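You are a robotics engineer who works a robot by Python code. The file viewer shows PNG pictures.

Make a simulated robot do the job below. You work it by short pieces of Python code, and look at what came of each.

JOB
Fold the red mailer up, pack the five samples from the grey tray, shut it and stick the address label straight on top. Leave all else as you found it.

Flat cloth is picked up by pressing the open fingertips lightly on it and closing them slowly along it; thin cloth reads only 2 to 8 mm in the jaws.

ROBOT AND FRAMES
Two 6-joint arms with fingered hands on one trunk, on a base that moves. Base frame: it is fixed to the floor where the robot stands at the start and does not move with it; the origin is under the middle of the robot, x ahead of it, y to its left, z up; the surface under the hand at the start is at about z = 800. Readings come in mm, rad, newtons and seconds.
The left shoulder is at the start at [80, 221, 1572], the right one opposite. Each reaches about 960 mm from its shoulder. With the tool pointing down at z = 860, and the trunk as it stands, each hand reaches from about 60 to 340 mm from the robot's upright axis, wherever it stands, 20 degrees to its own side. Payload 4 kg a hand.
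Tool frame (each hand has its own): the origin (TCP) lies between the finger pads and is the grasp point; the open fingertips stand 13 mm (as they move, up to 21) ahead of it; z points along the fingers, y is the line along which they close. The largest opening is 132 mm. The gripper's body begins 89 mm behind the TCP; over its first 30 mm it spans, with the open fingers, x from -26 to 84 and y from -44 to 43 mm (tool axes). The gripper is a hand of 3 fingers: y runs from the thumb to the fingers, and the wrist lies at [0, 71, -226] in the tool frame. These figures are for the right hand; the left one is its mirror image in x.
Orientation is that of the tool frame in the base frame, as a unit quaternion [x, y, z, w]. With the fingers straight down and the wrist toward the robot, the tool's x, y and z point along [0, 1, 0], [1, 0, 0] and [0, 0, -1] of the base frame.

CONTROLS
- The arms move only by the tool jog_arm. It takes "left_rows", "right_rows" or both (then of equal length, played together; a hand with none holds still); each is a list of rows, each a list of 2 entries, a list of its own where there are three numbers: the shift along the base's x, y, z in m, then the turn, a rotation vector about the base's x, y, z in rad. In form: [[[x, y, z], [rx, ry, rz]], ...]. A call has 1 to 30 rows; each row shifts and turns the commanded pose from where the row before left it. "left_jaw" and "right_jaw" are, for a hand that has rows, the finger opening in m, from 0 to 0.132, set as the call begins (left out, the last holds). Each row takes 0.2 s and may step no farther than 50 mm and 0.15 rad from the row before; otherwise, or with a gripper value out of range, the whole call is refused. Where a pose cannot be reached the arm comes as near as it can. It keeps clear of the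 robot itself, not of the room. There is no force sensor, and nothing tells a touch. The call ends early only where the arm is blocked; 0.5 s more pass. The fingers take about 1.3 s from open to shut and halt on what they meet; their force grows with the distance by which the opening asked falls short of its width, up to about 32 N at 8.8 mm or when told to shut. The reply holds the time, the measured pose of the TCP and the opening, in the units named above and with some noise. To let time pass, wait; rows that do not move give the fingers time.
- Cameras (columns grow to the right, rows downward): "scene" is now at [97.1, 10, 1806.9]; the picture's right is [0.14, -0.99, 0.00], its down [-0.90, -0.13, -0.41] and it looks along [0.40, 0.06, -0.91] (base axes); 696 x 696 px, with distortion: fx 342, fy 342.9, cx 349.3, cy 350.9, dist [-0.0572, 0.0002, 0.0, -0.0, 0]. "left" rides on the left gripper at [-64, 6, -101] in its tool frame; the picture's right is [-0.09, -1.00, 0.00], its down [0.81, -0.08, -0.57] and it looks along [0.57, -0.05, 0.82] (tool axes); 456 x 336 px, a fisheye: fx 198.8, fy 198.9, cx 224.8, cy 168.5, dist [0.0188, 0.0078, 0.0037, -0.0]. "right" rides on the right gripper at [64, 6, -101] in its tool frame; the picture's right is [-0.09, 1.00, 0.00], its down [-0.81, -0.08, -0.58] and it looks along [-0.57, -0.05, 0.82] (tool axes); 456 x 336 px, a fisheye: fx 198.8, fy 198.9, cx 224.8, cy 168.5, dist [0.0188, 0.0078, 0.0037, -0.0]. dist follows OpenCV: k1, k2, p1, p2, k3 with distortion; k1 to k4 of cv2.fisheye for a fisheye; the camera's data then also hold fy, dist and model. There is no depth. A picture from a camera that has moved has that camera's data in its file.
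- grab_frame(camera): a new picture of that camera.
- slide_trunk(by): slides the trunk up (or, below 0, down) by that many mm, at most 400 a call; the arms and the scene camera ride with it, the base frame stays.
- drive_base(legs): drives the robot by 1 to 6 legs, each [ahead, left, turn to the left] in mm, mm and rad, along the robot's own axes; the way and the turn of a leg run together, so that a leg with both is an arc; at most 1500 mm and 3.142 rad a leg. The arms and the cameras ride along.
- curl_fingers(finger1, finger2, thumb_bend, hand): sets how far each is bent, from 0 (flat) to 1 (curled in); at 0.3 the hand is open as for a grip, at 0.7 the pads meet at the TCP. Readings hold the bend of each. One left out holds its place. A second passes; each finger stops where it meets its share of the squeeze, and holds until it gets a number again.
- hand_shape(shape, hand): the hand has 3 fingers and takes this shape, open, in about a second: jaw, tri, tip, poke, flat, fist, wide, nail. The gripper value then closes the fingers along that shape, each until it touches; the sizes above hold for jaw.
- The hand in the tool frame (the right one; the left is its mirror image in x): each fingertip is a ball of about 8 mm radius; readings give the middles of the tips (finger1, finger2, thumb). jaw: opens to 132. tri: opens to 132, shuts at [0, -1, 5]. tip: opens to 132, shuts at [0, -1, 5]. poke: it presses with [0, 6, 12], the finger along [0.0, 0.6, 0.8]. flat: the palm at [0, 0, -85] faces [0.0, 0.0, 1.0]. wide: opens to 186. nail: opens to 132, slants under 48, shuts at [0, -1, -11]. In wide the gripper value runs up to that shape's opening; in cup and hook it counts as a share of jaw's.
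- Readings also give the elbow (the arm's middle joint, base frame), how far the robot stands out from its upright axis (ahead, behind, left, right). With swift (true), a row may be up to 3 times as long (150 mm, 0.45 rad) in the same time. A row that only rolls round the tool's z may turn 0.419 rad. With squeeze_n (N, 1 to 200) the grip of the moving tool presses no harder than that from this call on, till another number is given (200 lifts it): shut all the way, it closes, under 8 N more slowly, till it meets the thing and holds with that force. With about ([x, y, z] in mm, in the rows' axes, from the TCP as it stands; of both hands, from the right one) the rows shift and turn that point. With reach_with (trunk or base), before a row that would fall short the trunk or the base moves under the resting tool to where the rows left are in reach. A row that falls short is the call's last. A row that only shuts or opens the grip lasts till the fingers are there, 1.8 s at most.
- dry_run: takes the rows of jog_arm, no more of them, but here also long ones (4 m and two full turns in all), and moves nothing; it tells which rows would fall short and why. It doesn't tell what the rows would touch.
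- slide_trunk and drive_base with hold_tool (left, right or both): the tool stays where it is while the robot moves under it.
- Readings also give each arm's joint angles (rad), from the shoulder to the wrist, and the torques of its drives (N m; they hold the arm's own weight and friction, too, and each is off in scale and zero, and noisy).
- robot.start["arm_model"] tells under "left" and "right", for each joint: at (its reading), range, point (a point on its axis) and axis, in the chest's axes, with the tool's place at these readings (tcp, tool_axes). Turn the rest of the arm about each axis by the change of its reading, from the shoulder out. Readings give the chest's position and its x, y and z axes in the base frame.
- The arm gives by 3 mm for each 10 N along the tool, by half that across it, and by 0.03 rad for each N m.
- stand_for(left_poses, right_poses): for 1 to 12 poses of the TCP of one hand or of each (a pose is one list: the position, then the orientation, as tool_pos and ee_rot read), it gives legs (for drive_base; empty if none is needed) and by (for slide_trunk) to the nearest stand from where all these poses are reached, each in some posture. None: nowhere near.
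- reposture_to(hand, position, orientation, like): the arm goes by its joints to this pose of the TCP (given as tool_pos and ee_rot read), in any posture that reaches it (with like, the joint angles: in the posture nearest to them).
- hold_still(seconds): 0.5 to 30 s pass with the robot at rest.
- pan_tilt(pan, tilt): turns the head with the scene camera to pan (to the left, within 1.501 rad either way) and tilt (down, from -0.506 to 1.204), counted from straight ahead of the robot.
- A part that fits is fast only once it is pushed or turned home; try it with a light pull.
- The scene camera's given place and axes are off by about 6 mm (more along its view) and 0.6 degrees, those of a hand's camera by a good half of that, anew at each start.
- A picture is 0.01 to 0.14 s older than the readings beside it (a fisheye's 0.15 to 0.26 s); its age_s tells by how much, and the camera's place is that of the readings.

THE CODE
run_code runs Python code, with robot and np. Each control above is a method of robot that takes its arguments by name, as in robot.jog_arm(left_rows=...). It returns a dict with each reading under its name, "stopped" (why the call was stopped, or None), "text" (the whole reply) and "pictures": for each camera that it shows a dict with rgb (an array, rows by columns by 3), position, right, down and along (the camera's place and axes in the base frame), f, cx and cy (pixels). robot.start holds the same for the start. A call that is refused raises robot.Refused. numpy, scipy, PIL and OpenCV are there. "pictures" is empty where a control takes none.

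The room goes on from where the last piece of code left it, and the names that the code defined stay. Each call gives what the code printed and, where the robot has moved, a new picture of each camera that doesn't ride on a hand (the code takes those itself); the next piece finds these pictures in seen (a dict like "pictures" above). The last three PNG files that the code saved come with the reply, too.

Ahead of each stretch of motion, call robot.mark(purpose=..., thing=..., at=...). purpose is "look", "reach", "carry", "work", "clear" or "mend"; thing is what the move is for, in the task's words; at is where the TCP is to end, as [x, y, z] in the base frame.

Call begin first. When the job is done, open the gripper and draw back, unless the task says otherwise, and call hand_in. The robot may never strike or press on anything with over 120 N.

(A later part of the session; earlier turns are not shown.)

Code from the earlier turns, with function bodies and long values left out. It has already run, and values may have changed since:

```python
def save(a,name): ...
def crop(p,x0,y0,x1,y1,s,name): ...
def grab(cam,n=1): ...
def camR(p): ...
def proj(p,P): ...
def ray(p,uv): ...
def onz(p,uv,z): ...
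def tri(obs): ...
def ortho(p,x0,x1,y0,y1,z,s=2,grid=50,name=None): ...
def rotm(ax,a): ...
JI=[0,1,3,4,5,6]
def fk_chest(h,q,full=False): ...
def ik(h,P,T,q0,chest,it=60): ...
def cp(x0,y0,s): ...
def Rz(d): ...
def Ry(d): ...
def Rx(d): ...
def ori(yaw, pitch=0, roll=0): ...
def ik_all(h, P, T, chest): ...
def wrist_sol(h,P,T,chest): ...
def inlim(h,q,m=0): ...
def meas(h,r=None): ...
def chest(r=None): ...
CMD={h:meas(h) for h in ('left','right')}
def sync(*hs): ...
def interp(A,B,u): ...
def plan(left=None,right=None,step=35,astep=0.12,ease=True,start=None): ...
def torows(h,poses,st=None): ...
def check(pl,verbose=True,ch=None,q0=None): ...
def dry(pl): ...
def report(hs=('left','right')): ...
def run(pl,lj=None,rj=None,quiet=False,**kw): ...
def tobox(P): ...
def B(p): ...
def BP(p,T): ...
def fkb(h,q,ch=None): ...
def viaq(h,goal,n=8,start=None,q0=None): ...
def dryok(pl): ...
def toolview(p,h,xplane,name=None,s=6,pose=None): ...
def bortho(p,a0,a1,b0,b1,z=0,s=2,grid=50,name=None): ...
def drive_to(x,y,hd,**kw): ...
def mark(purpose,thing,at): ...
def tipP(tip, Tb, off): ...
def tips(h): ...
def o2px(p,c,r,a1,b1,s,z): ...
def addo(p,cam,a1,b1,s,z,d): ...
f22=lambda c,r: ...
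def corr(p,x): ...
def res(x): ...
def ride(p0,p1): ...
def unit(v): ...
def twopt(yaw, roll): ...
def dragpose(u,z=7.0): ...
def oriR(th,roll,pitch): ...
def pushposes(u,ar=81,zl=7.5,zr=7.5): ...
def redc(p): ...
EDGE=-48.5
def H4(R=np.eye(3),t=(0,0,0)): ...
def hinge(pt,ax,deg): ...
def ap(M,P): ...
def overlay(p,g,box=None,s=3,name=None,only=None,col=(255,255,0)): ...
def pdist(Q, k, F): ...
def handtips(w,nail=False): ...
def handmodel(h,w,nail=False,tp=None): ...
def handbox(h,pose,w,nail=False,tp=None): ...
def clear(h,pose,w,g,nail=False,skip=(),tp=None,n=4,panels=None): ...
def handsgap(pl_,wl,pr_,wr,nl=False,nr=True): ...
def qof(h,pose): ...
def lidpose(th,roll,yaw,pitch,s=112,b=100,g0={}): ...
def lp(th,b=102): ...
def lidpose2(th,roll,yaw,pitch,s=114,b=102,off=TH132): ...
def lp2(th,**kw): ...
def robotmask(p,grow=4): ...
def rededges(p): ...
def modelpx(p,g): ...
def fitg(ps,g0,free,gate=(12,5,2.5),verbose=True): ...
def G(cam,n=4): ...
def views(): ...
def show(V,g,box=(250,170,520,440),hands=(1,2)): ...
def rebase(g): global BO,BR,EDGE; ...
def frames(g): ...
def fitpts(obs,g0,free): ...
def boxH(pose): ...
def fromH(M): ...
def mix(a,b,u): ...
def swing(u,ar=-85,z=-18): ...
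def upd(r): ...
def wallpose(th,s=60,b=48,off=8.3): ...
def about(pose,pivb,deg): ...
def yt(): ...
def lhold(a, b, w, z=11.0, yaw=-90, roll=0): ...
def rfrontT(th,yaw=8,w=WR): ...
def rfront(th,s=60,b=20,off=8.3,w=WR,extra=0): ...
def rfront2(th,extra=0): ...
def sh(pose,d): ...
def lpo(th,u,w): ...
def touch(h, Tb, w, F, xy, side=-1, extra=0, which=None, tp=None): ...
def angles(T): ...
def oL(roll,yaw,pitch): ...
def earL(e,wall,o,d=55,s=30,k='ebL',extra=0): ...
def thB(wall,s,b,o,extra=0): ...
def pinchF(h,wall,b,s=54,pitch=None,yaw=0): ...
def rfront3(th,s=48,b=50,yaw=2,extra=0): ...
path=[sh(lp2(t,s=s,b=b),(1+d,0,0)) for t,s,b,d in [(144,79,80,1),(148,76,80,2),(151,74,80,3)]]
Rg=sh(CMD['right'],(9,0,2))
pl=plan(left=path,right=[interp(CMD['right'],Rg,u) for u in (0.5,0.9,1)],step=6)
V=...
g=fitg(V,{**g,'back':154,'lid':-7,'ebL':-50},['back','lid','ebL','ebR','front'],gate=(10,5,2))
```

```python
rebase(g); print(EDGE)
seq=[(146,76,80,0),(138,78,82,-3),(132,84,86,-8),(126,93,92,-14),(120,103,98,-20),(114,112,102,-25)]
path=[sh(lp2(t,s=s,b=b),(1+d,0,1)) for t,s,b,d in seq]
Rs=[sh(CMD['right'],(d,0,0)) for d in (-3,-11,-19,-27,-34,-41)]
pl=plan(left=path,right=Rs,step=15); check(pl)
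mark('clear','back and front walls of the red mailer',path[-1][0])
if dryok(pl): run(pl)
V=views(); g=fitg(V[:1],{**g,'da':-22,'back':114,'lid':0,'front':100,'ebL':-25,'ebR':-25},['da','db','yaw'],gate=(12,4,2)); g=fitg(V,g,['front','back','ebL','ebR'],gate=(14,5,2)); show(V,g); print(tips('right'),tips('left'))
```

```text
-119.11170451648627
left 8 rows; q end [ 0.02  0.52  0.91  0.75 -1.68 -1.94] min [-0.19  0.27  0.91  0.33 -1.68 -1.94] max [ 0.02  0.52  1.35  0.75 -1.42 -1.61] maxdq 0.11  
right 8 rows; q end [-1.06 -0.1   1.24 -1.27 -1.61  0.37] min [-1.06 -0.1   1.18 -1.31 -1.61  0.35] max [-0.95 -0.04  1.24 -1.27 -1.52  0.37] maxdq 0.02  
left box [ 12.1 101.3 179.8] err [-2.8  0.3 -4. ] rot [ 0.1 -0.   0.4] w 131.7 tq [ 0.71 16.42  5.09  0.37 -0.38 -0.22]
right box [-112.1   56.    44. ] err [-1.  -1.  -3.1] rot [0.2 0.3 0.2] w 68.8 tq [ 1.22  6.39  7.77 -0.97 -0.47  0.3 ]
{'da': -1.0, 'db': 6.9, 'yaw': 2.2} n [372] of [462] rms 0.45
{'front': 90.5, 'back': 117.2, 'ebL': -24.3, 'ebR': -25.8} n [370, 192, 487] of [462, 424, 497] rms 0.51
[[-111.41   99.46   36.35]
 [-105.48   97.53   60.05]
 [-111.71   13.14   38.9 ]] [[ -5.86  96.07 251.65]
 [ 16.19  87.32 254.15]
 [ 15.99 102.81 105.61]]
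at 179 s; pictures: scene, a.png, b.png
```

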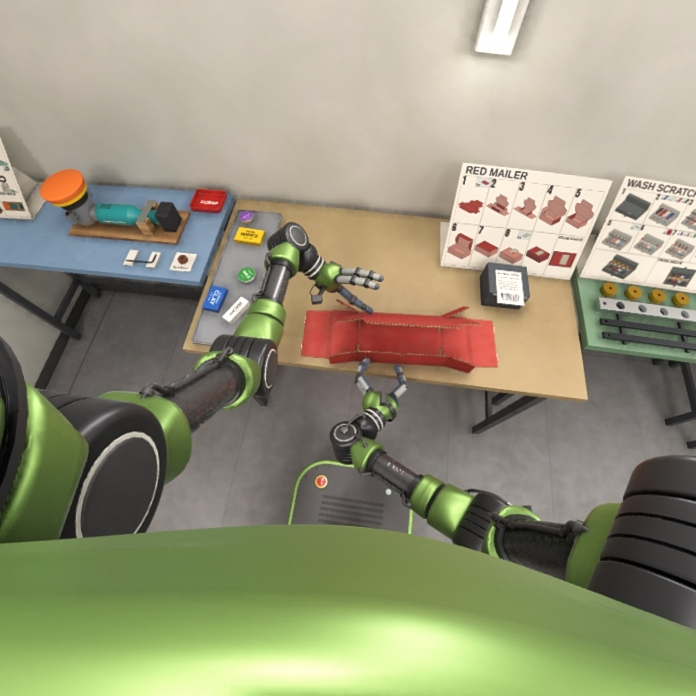

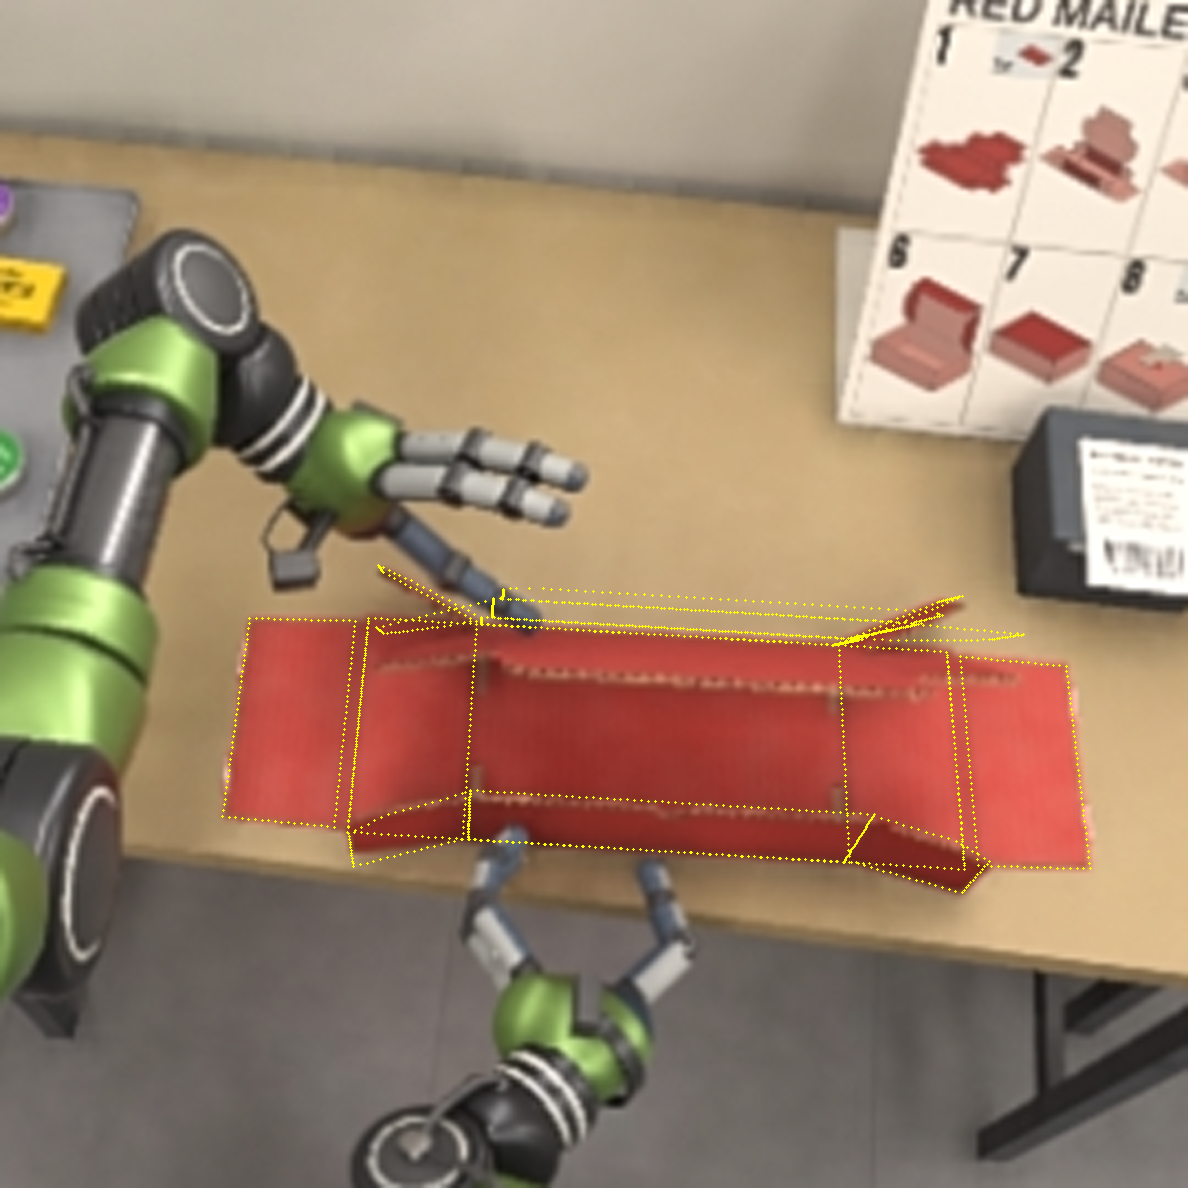

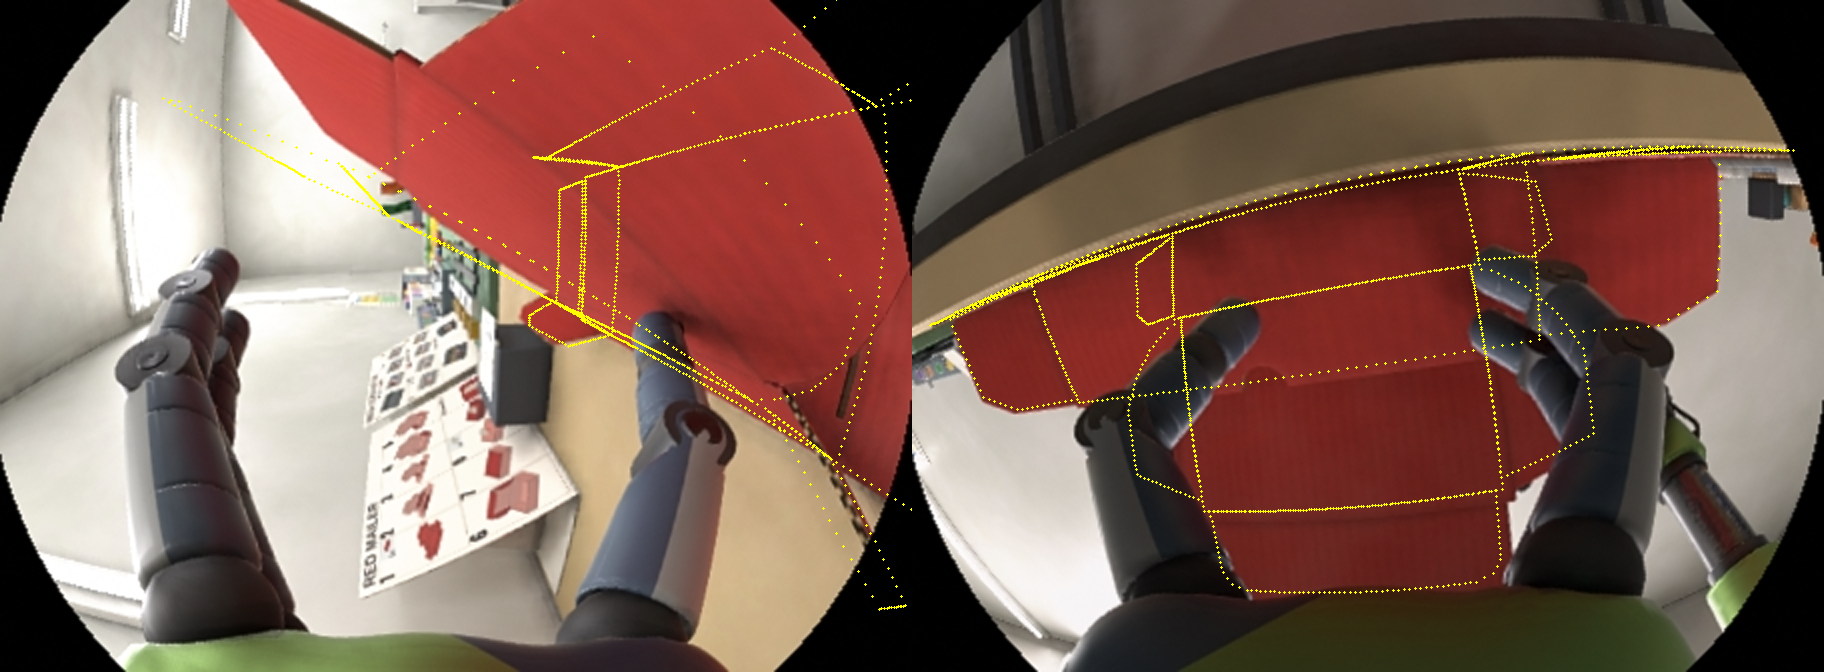

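```python
g=fitg(V,{**g,'back':124,'lid':1},['back','lid'],gate=(10,5,2)); rebase(g); print(EDGE,yt())
path=[sh(lp2(t,s=s,b=b),(1,0,3)) for t,s,b in [(116,118,98),(110,116,100),(104,114,102)]]+[sh(lidpose2(97,14,-108,102),(1,0,3))]
pl=plan(left=path,step=18); check(pl)
if dryok(pl): run(pl)
V=views(); g=fitg(V[:1],{**g,'back':104},['da','db','yaw','back'],gate=(16,6,2)); g=fitg(V,g,['front','back','lid','ebL','ebR'],gate=(10,5,2)); show(V,g); print(clear('left',meas('left'),132,g,n=3))
```

```text
{'back': 124.0, 'lid': 0.8} n [370, 354, 463] of [462, 424, 497] rms 0.57
-117.91856019439548 4.197940761802056
left 6 rows; q end [ 0.11  0.98  0.03  1.01 -1.37 -2.53] min [ 0.03  0.51  0.03  0.73 -1.68 -2.53] max [ 0.11  0.98  0.97  1.01 -1.37 -1.9 ] maxdq 0.48 BAD [(4, 4), (5, 6)]
left box [ 61.7 119.5 186.2] err [-3.3 -1.3 -4.4] rot [0.1 0.2 0.6] w 131.7 tq [-0.21 19.47  5.22  0.26 -0.43 -0.03]
{'da': 0.2, 'db': -0.6, 'yaw': 0.1, 'back': 87.4} n [422] of [568] rms 0.49
{'front': 92.5, 'back': 96.2, 'lid': 1.5, 'ebL': -19.3, 'ebR': -26.7} n [399, 563, 661] of [568, 580, 692] rms 0.55
[('lid/thtip', -3.3), ('dustL/thtip', -0.3), ('tuck/f2tip', 11.4)]
at 181 s; pictures: scene, a.png, b.png
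```

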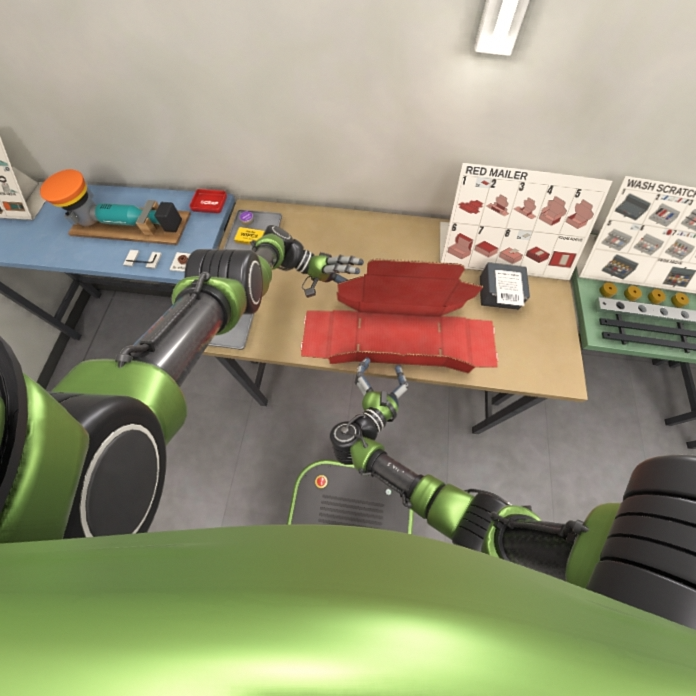

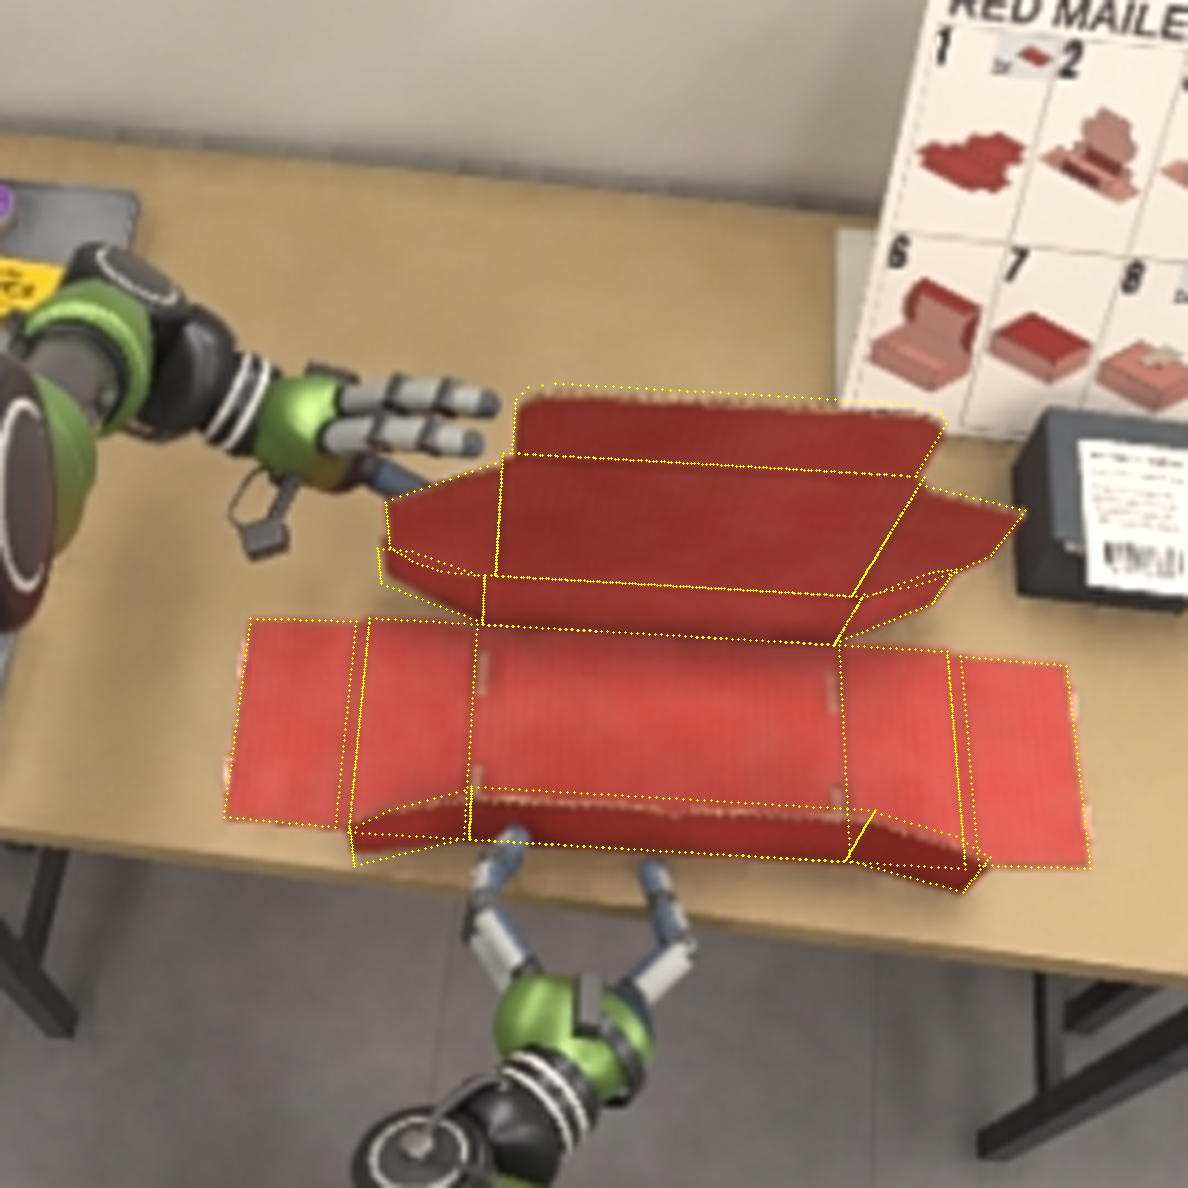

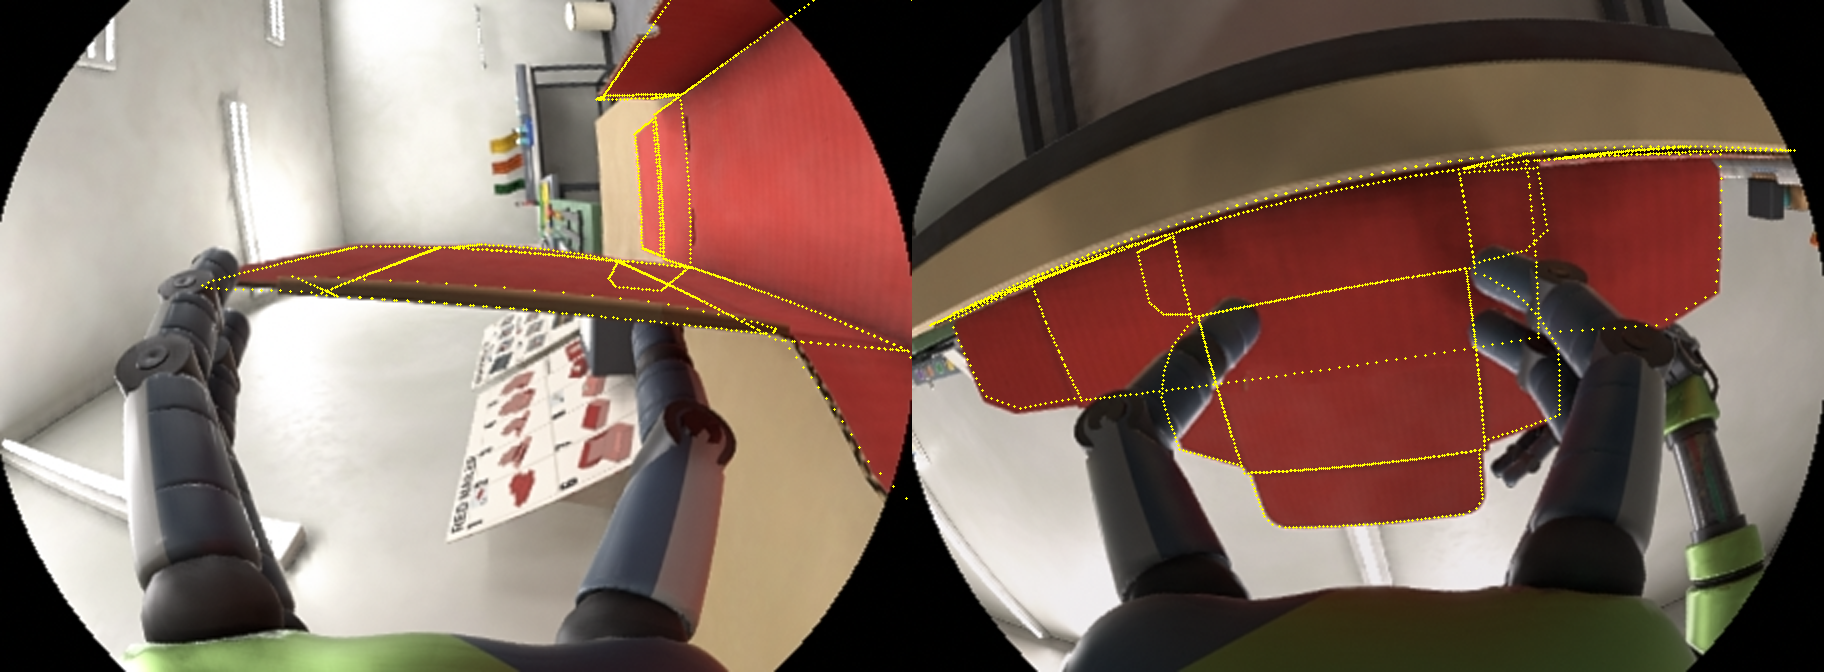

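```python
g=fitg(V,{**g,'back':97.5,'front':90},['front','back','lid','efL','efR','dustL','dustR'],gate=(6,3,2))
for yaw,pitch in ((180,0),(180,8),(180,-10),(0,10),(0,20)):
    for da in (0,-38):
        P_=sh(pinchF('right',90,-35,pitch=pitch,yaw=yaw),(da,0,0)); print(yaw,pitch,da,[s[JI].round(2) for s in wrist_sol('right',*P_,chest())])
```

```text
{'front': 90.1, 'back': 98.8, 'lid': 0.1, 'efL': -18.0, 'efR': -13.6, 'dustL': 14.7, 'dustR': -5.4} n [475, 541, 661] of [568, 580, 692] rms 0.64
180 0 0 [array([-0.31, -0.1 ,  1.79,  2.96,  1.01,  0.28]), array([-0.31, -0.1 ,  1.79, -0.18, -1.01, -2.86])]
180 0 -38 [array([-0.34, -0.2 ,  1.88,  2.94,  1.01,  0.31]), array([-0.34, -0.2 ,  1.88, -0.2 , -1.01, -2.83])]
180 8 0 [array([-0.29, -0.01,  1.72,  3.02,  1.16,  0.23]), array([-0.29, -0.01,  1.72, -0.12, -1.16, -2.91])]
180 8 -38 [array([-0.32, -0.11,  1.82,  3.  ,  1.17,  0.26]), array([-0.32, -0.11,  1.82, -0.14, -1.17, -2.88])]
180 -10 0 [array([-0.34, -0.2 ,  1.83,  2.86,  0.8 ,  0.37]), array([-0.34, -0.2 ,  1.83, -0.28, -0.8 , -2.77])]
180 -10 -38 [array([-0.38, -0.3 ,  1.92,  2.82,  0.8 ,  0.43]), array([-0.38, -0.3 ,  1.92, -0.33, -0.8 , -2.71])]
0 10 0 [array([-0.26,  0.16,  1.51, -3.03,  2.19, -2.92]), array([-0.26,  0.16,  1.51,  0.11, -2.19,  0.22])]
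0 10 -38 [array([-0.28,  0.06,  1.63, -3.02,  2.21, -2.89]), array([-0.28,  0.06,  1.63,  0.12, -2.21,  0.25])]
0 20 0 [array([-0.28,  0.05,  1.65, -3.06,  2.05, -2.92]), array([-0.28,  0.05,  1.65,  0.08, -2.05,  0.23])]
0 20 -38 [array([-0.3 , -0.05,  1.76, -3.06,  2.06, -2.89]), array([-0.3 , -0.05,  1.76,  0.09, -2.06,  0.25])]
at 181 s; pictures: none, as the robot has not moved
```

```python
PR=pinchF('right',90,-38,s=53,pitch=0,yaw=179)
A0=sh(CMD['right'],(-22,-5,35)); Aup=sh(PR,(0,0,52))
vq=viaq('right',Aup,n=8,start=A0)
# keep the tips high and behind the wall on the way
ws=[A0]
for k,P_ in enumerate(vq):
    u=(k+1)/8; pb=tobox(A0[0])*(1-u)+tobox(Aup[0])*u+np.array([-25,0,35])*np.sin(np.pi*u); ws.append((B(pb),P_[1]))
pl=plan(right=ws+[sh(PR,(0,0,20)),PR],step=35,astep=0.145); check(pl)
for P_ in pl['right']: print(tobox(P_[0]).round(),clear('right',P_,55,g,n=2),handsgap(CMD['left'],132,P_,55,nr=False)[0])
print(dryok(pl))
```

```text
right 21 rows; q end [-0.31 -0.1   1.78 -0.19 -1.01 -2.85] min [-1.11 -0.26  1.33 -1.26 -1.71 -2.88] max [-0.31 -0.07  2.04 -0.17 -1.01  0.33] maxdq 0.21  
[-117.   52.   61.] [('front/f2tip', 18.5), ('efL/f2tip', 34.7)] 174
[-130.   48.   84.] [('front/f2tip', 36.6), ('efL/f1tip', 50.0)] 183
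[-132.   44.   90.] [('front/f2tip', 38.9), ('efL/f2tip', 55.2)] 184
[-133.   40.   97.] [('front/f2tip', 41.6), ('efL/f2tip', 59.7)] 185
[-134.   35.  104.] [('front/f2tip', 45.2), ('efL/f2tip', 65.0)] 187
[-135.   31.  110.] [('front/f2tip', 49.3), ('efL/f2tip', 70.8)] 189
[-135.   26.  116.] [('front/thtip', 51.7), ('efL/f2tip', 76.8)] 192
[-135.   21.  121.] [('front/thtip', 52.4), ('efL/f2tip', 83.1)] 195
[-134.   16.  126.] [('front/thtip', 53.1), ('efL/f2tip', 89.6)] 199
[-132.   11.  129.] [('front/thtip', 51.2), ('efL/f2tip', 95.6)] 202
[-130.    6.  132.] [('front/thtip', 49.6), ('efL/f2tip', 102.1)] 201
[-126.    0.  132.] [('front/thtip', 45.4), ('efR/thtip', 99.2)] 195
[-122.   -5.  132.] [('front/thtip', 41.9), ('efR/thtip', 95.5)] 188
[-116.  -11.  130.] [('front/thtip', 37.2), ('efR/thtip', 92.0)] 182
[-110.  -16.  128.] [('front/thtip', 33.9), ('efR/thtip', 89.1)] 177
[-103.  -22.  124.] [('front/thtip', 31.7), ('efR/thtip', 86.9)] 173
[-95. -27. 120.] [('front/thtip', 31.6), ('lid/thmid', 77.9)] 169
[-87. -33. 116.] [('front/thtip', 33.8), ('lid/thmid', 70.0)] 162
[-80. -38. 109.] [('front/f2tip', 36.1), ('lid/thmid', 64.0)] 155
[-80. -38.  76.] [('front/f2tip', 26.2), ('base/thtip', 60.3)] 152
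[-80. -38.  59.] [('front/f2tip', 26.2), ('base/thtip', 43.5)] 153
True
at 181 s; pictures: scene
```

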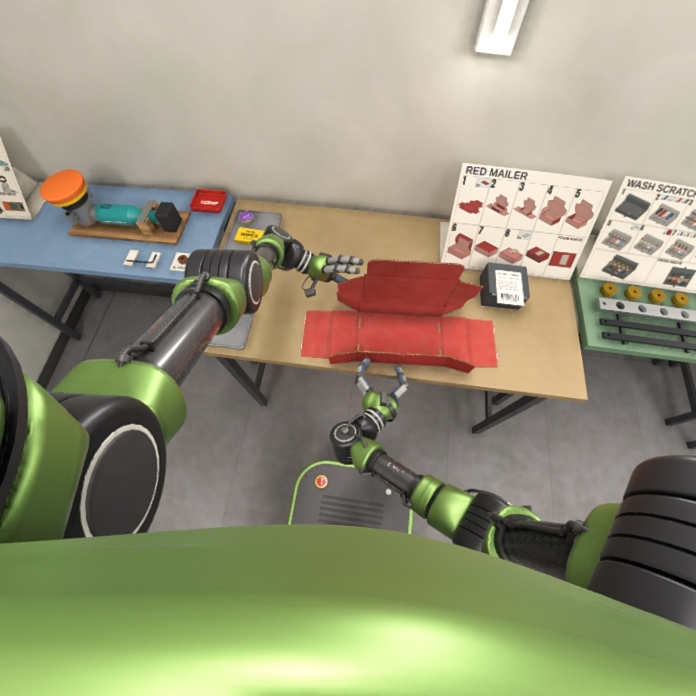

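```python
mark('reach','front wall of the red mailer',PR[0])
upd(robot.hand_shape(shape='jaw',hand='right'))
run(pl,rj=40)
V=views(); g=fitg(V,g,['da','db','yaw','front','back'],gate=(6,3,2)); show(V,g); print(tips('right'))
```

```text
right box [-81.1 -39.3  55.5] err [-1.1 -1.3 -3.5] rot [-0.6  0.1 -0.5] w 40.7 tq [ 1.68  8.24  9.56 -0.04  0.56  0.08]
{'da': 0.5, 'db': -1.4, 'yaw': 0.1, 'front': 87.5, 'back': 98.8} n [430, 486, 369] of [524, 520, 416] rms 0.62
[[-109.54  -50.75   50.88]
 [-109.22  -26.45   50.84]
 [ -52.56  -40.41   50.54]]
at 186 s; pictures: scene, a.png, b.png
```

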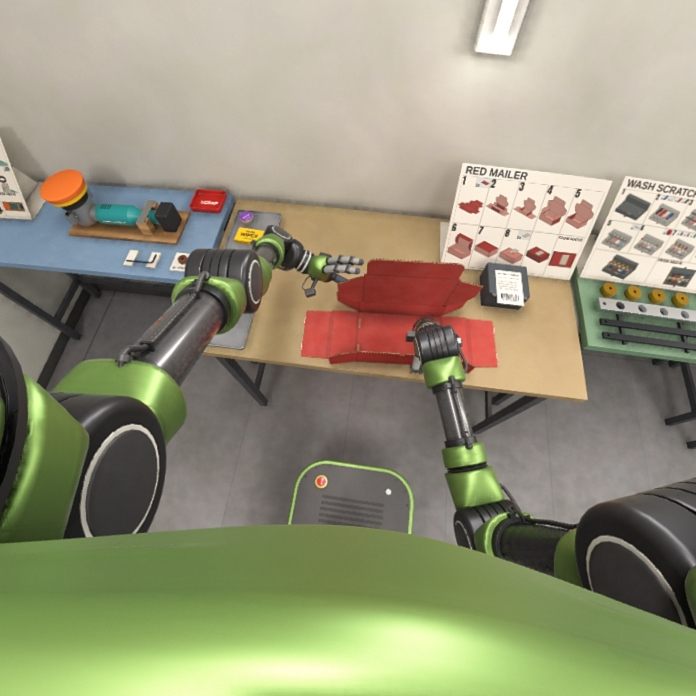

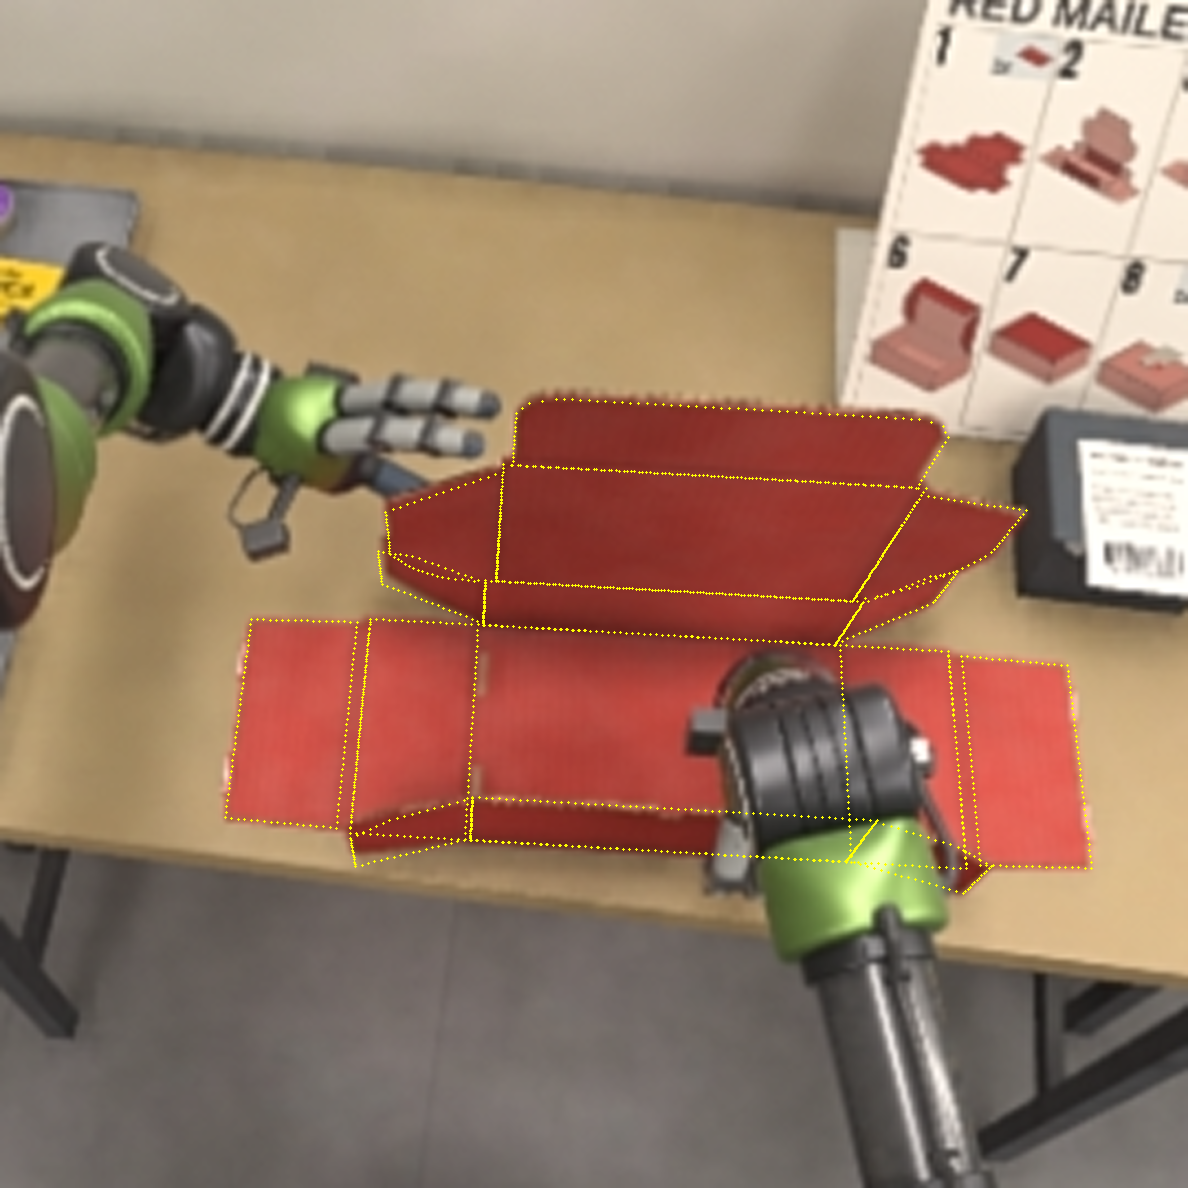

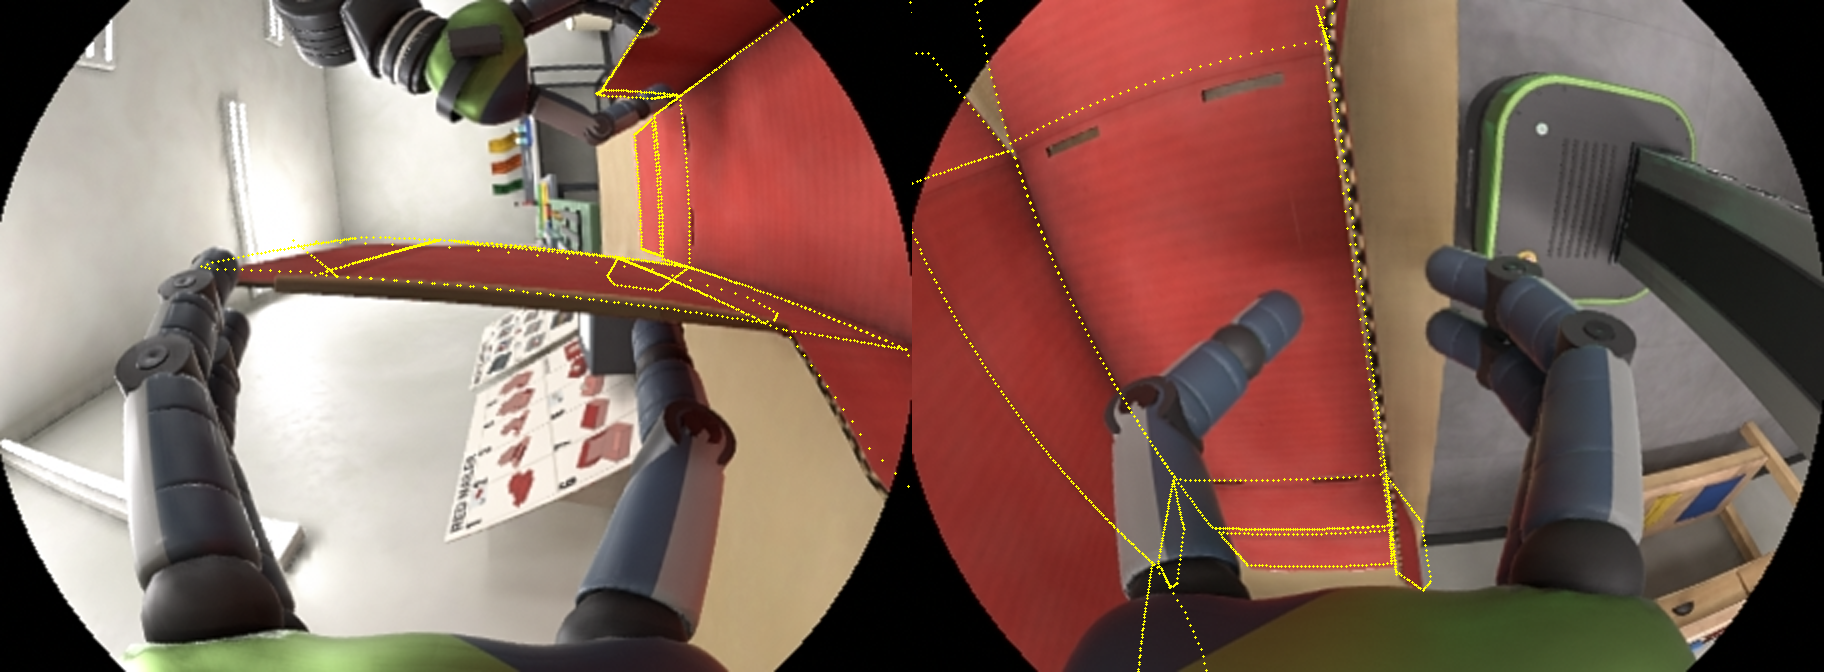

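```python
mark('carry','red mailer to the table edge',sh(CMD['right'],(-35,0,0))[0])
run({'right':[sh(CMD['right'],(-0.5,0,0))]*3},rj=0,squeeze_n=25)
Rt=sh(about(CMD['right'],(-82,-38,0),2.6),(-35,0,0))
run(plan(right=[Rt],step=12))
V=views(); g=fitg(V[:1],{**g,'da':-35,'db':3,'yaw':2.5,'back':88},['da','db','yaw','back'],gate=(14,6,2)); g=fitg(V,g,['da','db','yaw','front','back','lid'],gate=(6,3,2)); show(V,g); print(tips('right'))
```

```text
right box [-81.4 -39.8  55. ] err [-0.9 -1.8 -4. ] rot [-0.4  0.3 -0.5] w 0.2 tq [ 1.21  9.59 10.18 -0.02  0.69  0.  ]
right box [-117.   -38.3   55.3] err [-1.5 -0.4 -3.7] rot [-0.6  0.4 -0.4] w 0.6 tq [0.45 6.05 9.86 0.01 0.5  0.02]
{'da': -32.3, 'db': 2.2, 'yaw': 1.8, 'back': 81.2} n [390] of [541] rms 0.65
{'da': -34.0, 'db': 3.0, 'yaw': 1.9, 'front': 87.8, 'back': 89.3, 'lid': -13.2} n [379, 229, 271] of [541, 614, 275] rms 0.56
[[-123.79  -50.09   50.77]
 [-123.9   -25.98   50.51]
 [-109.52  -38.57   52.05]]
at 190 s; pictures: scene, a.png, b.png
```

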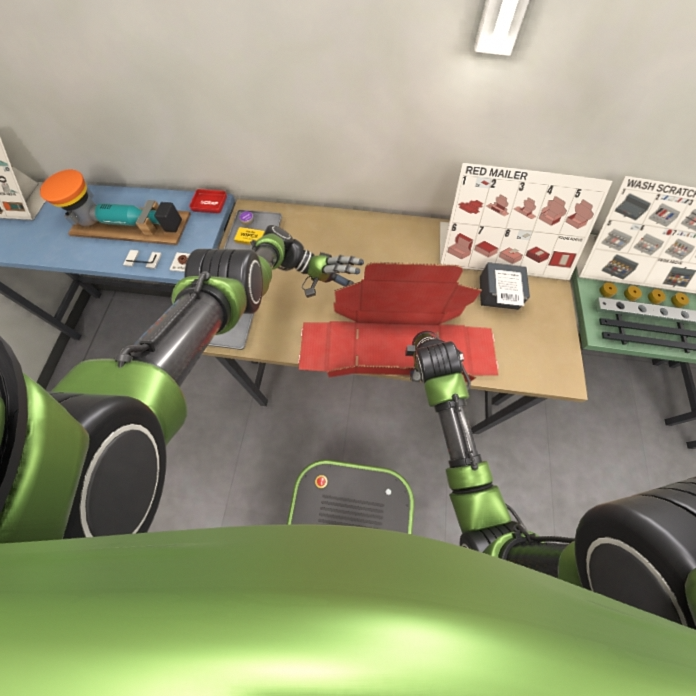

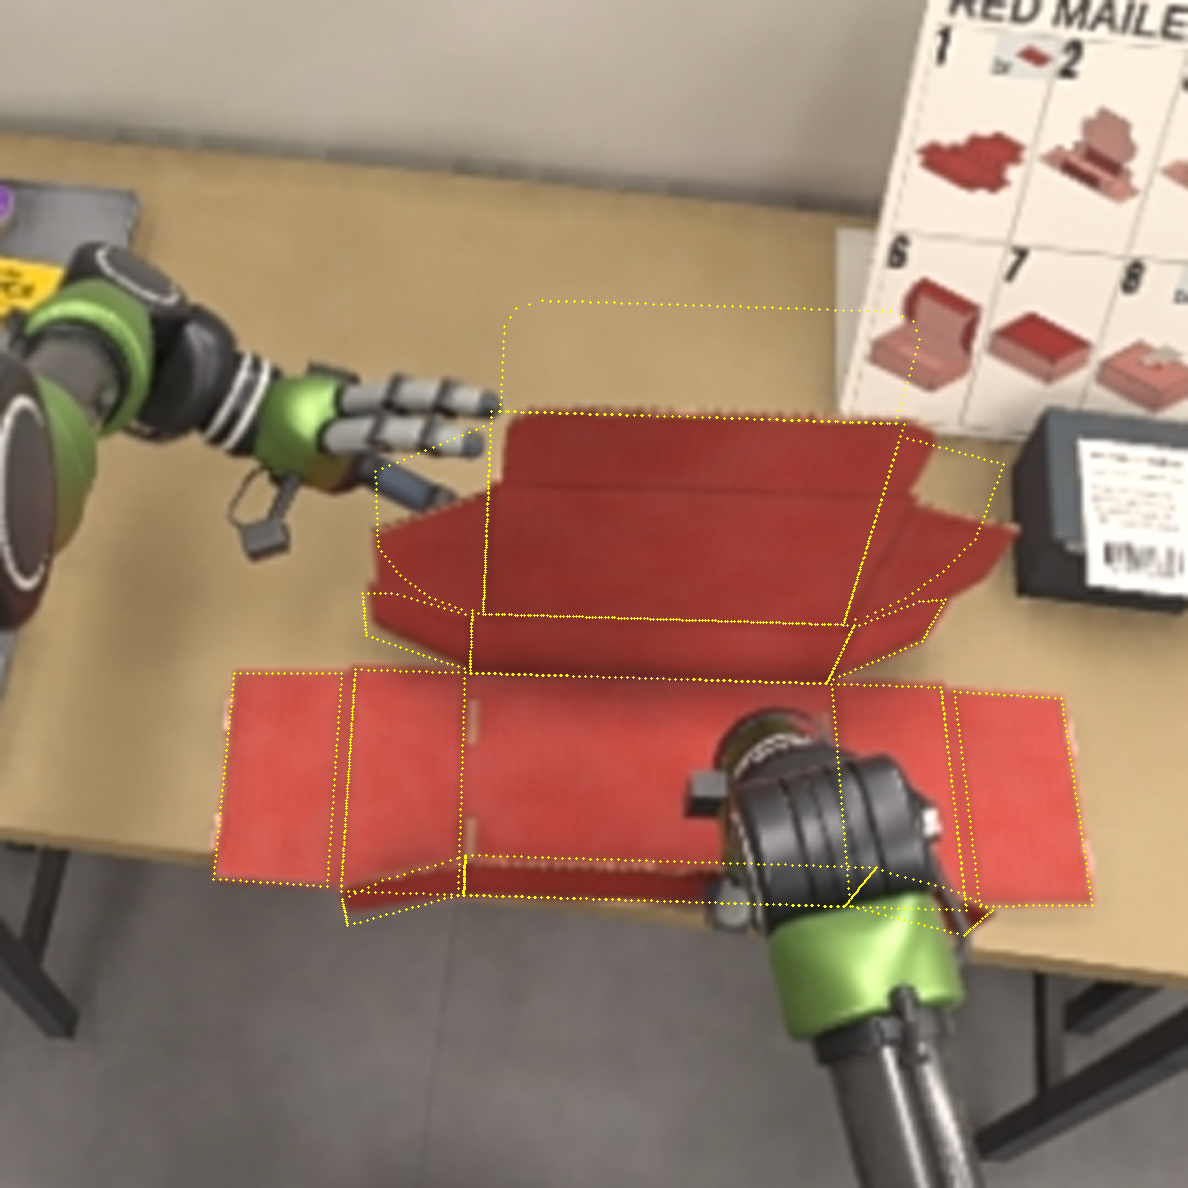

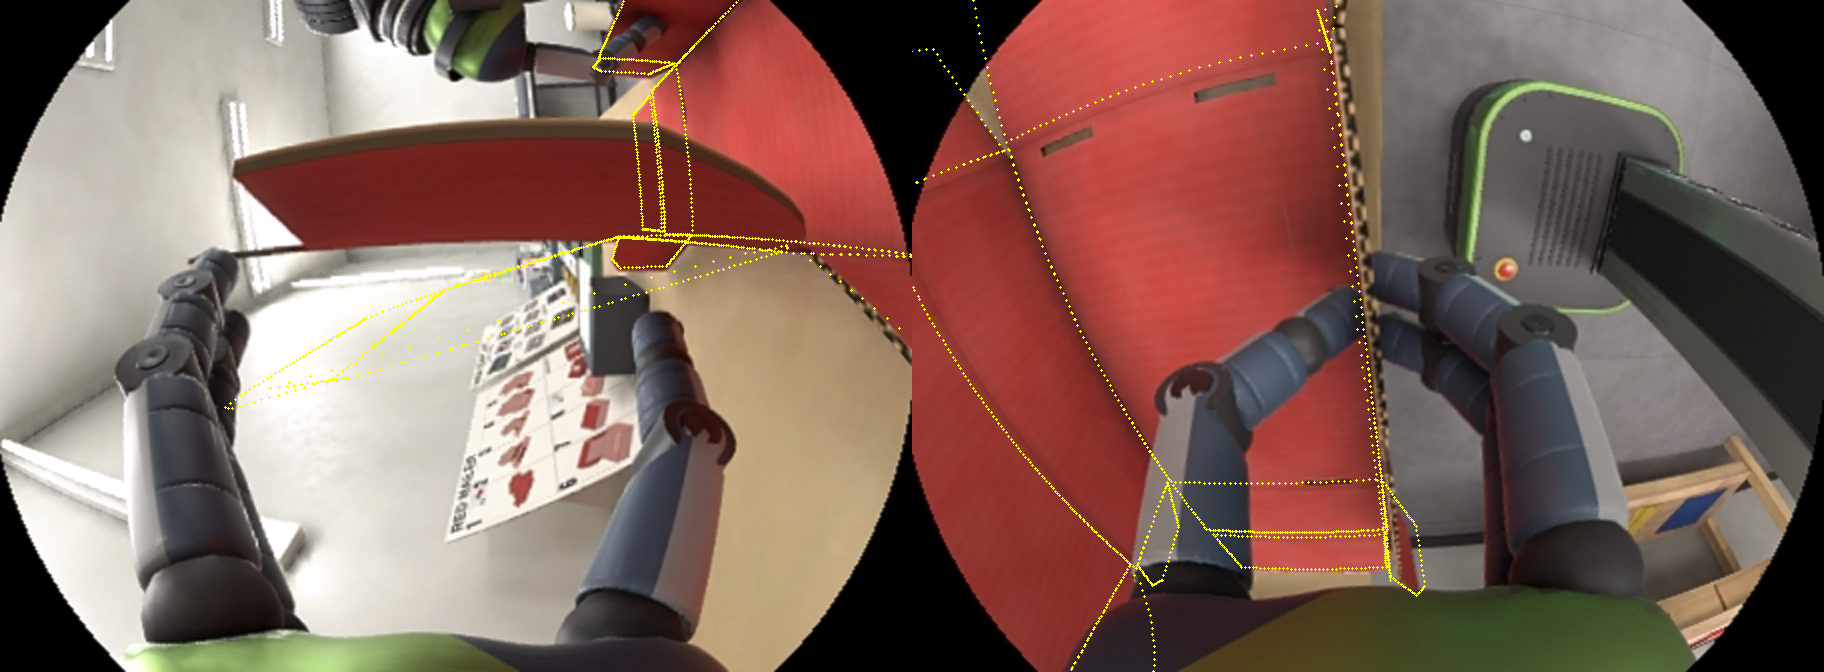

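```python
g=fitg(V,{**g,'back':92,'lid':0},['da','db','yaw','back','lid','dustL','dustR','ebL','ebR'],gate=(10,5,2)); show(V,g); rebase(g); print(EDGE,yt())
```

```text
{'da': -32.7, 'db': 3.6, 'yaw': 1.4, 'back': 92.2, 'lid': 0.6, 'dustL': 11.9, 'dustR': -4.9, 'ebL': -19.8, 'ebR': -27.4} n [372, 575, 271] of [541, 614, 275] rms 0.72
-85.06477319932371 5.558497908248731
at 190 s; pictures: a.png, b.png
```

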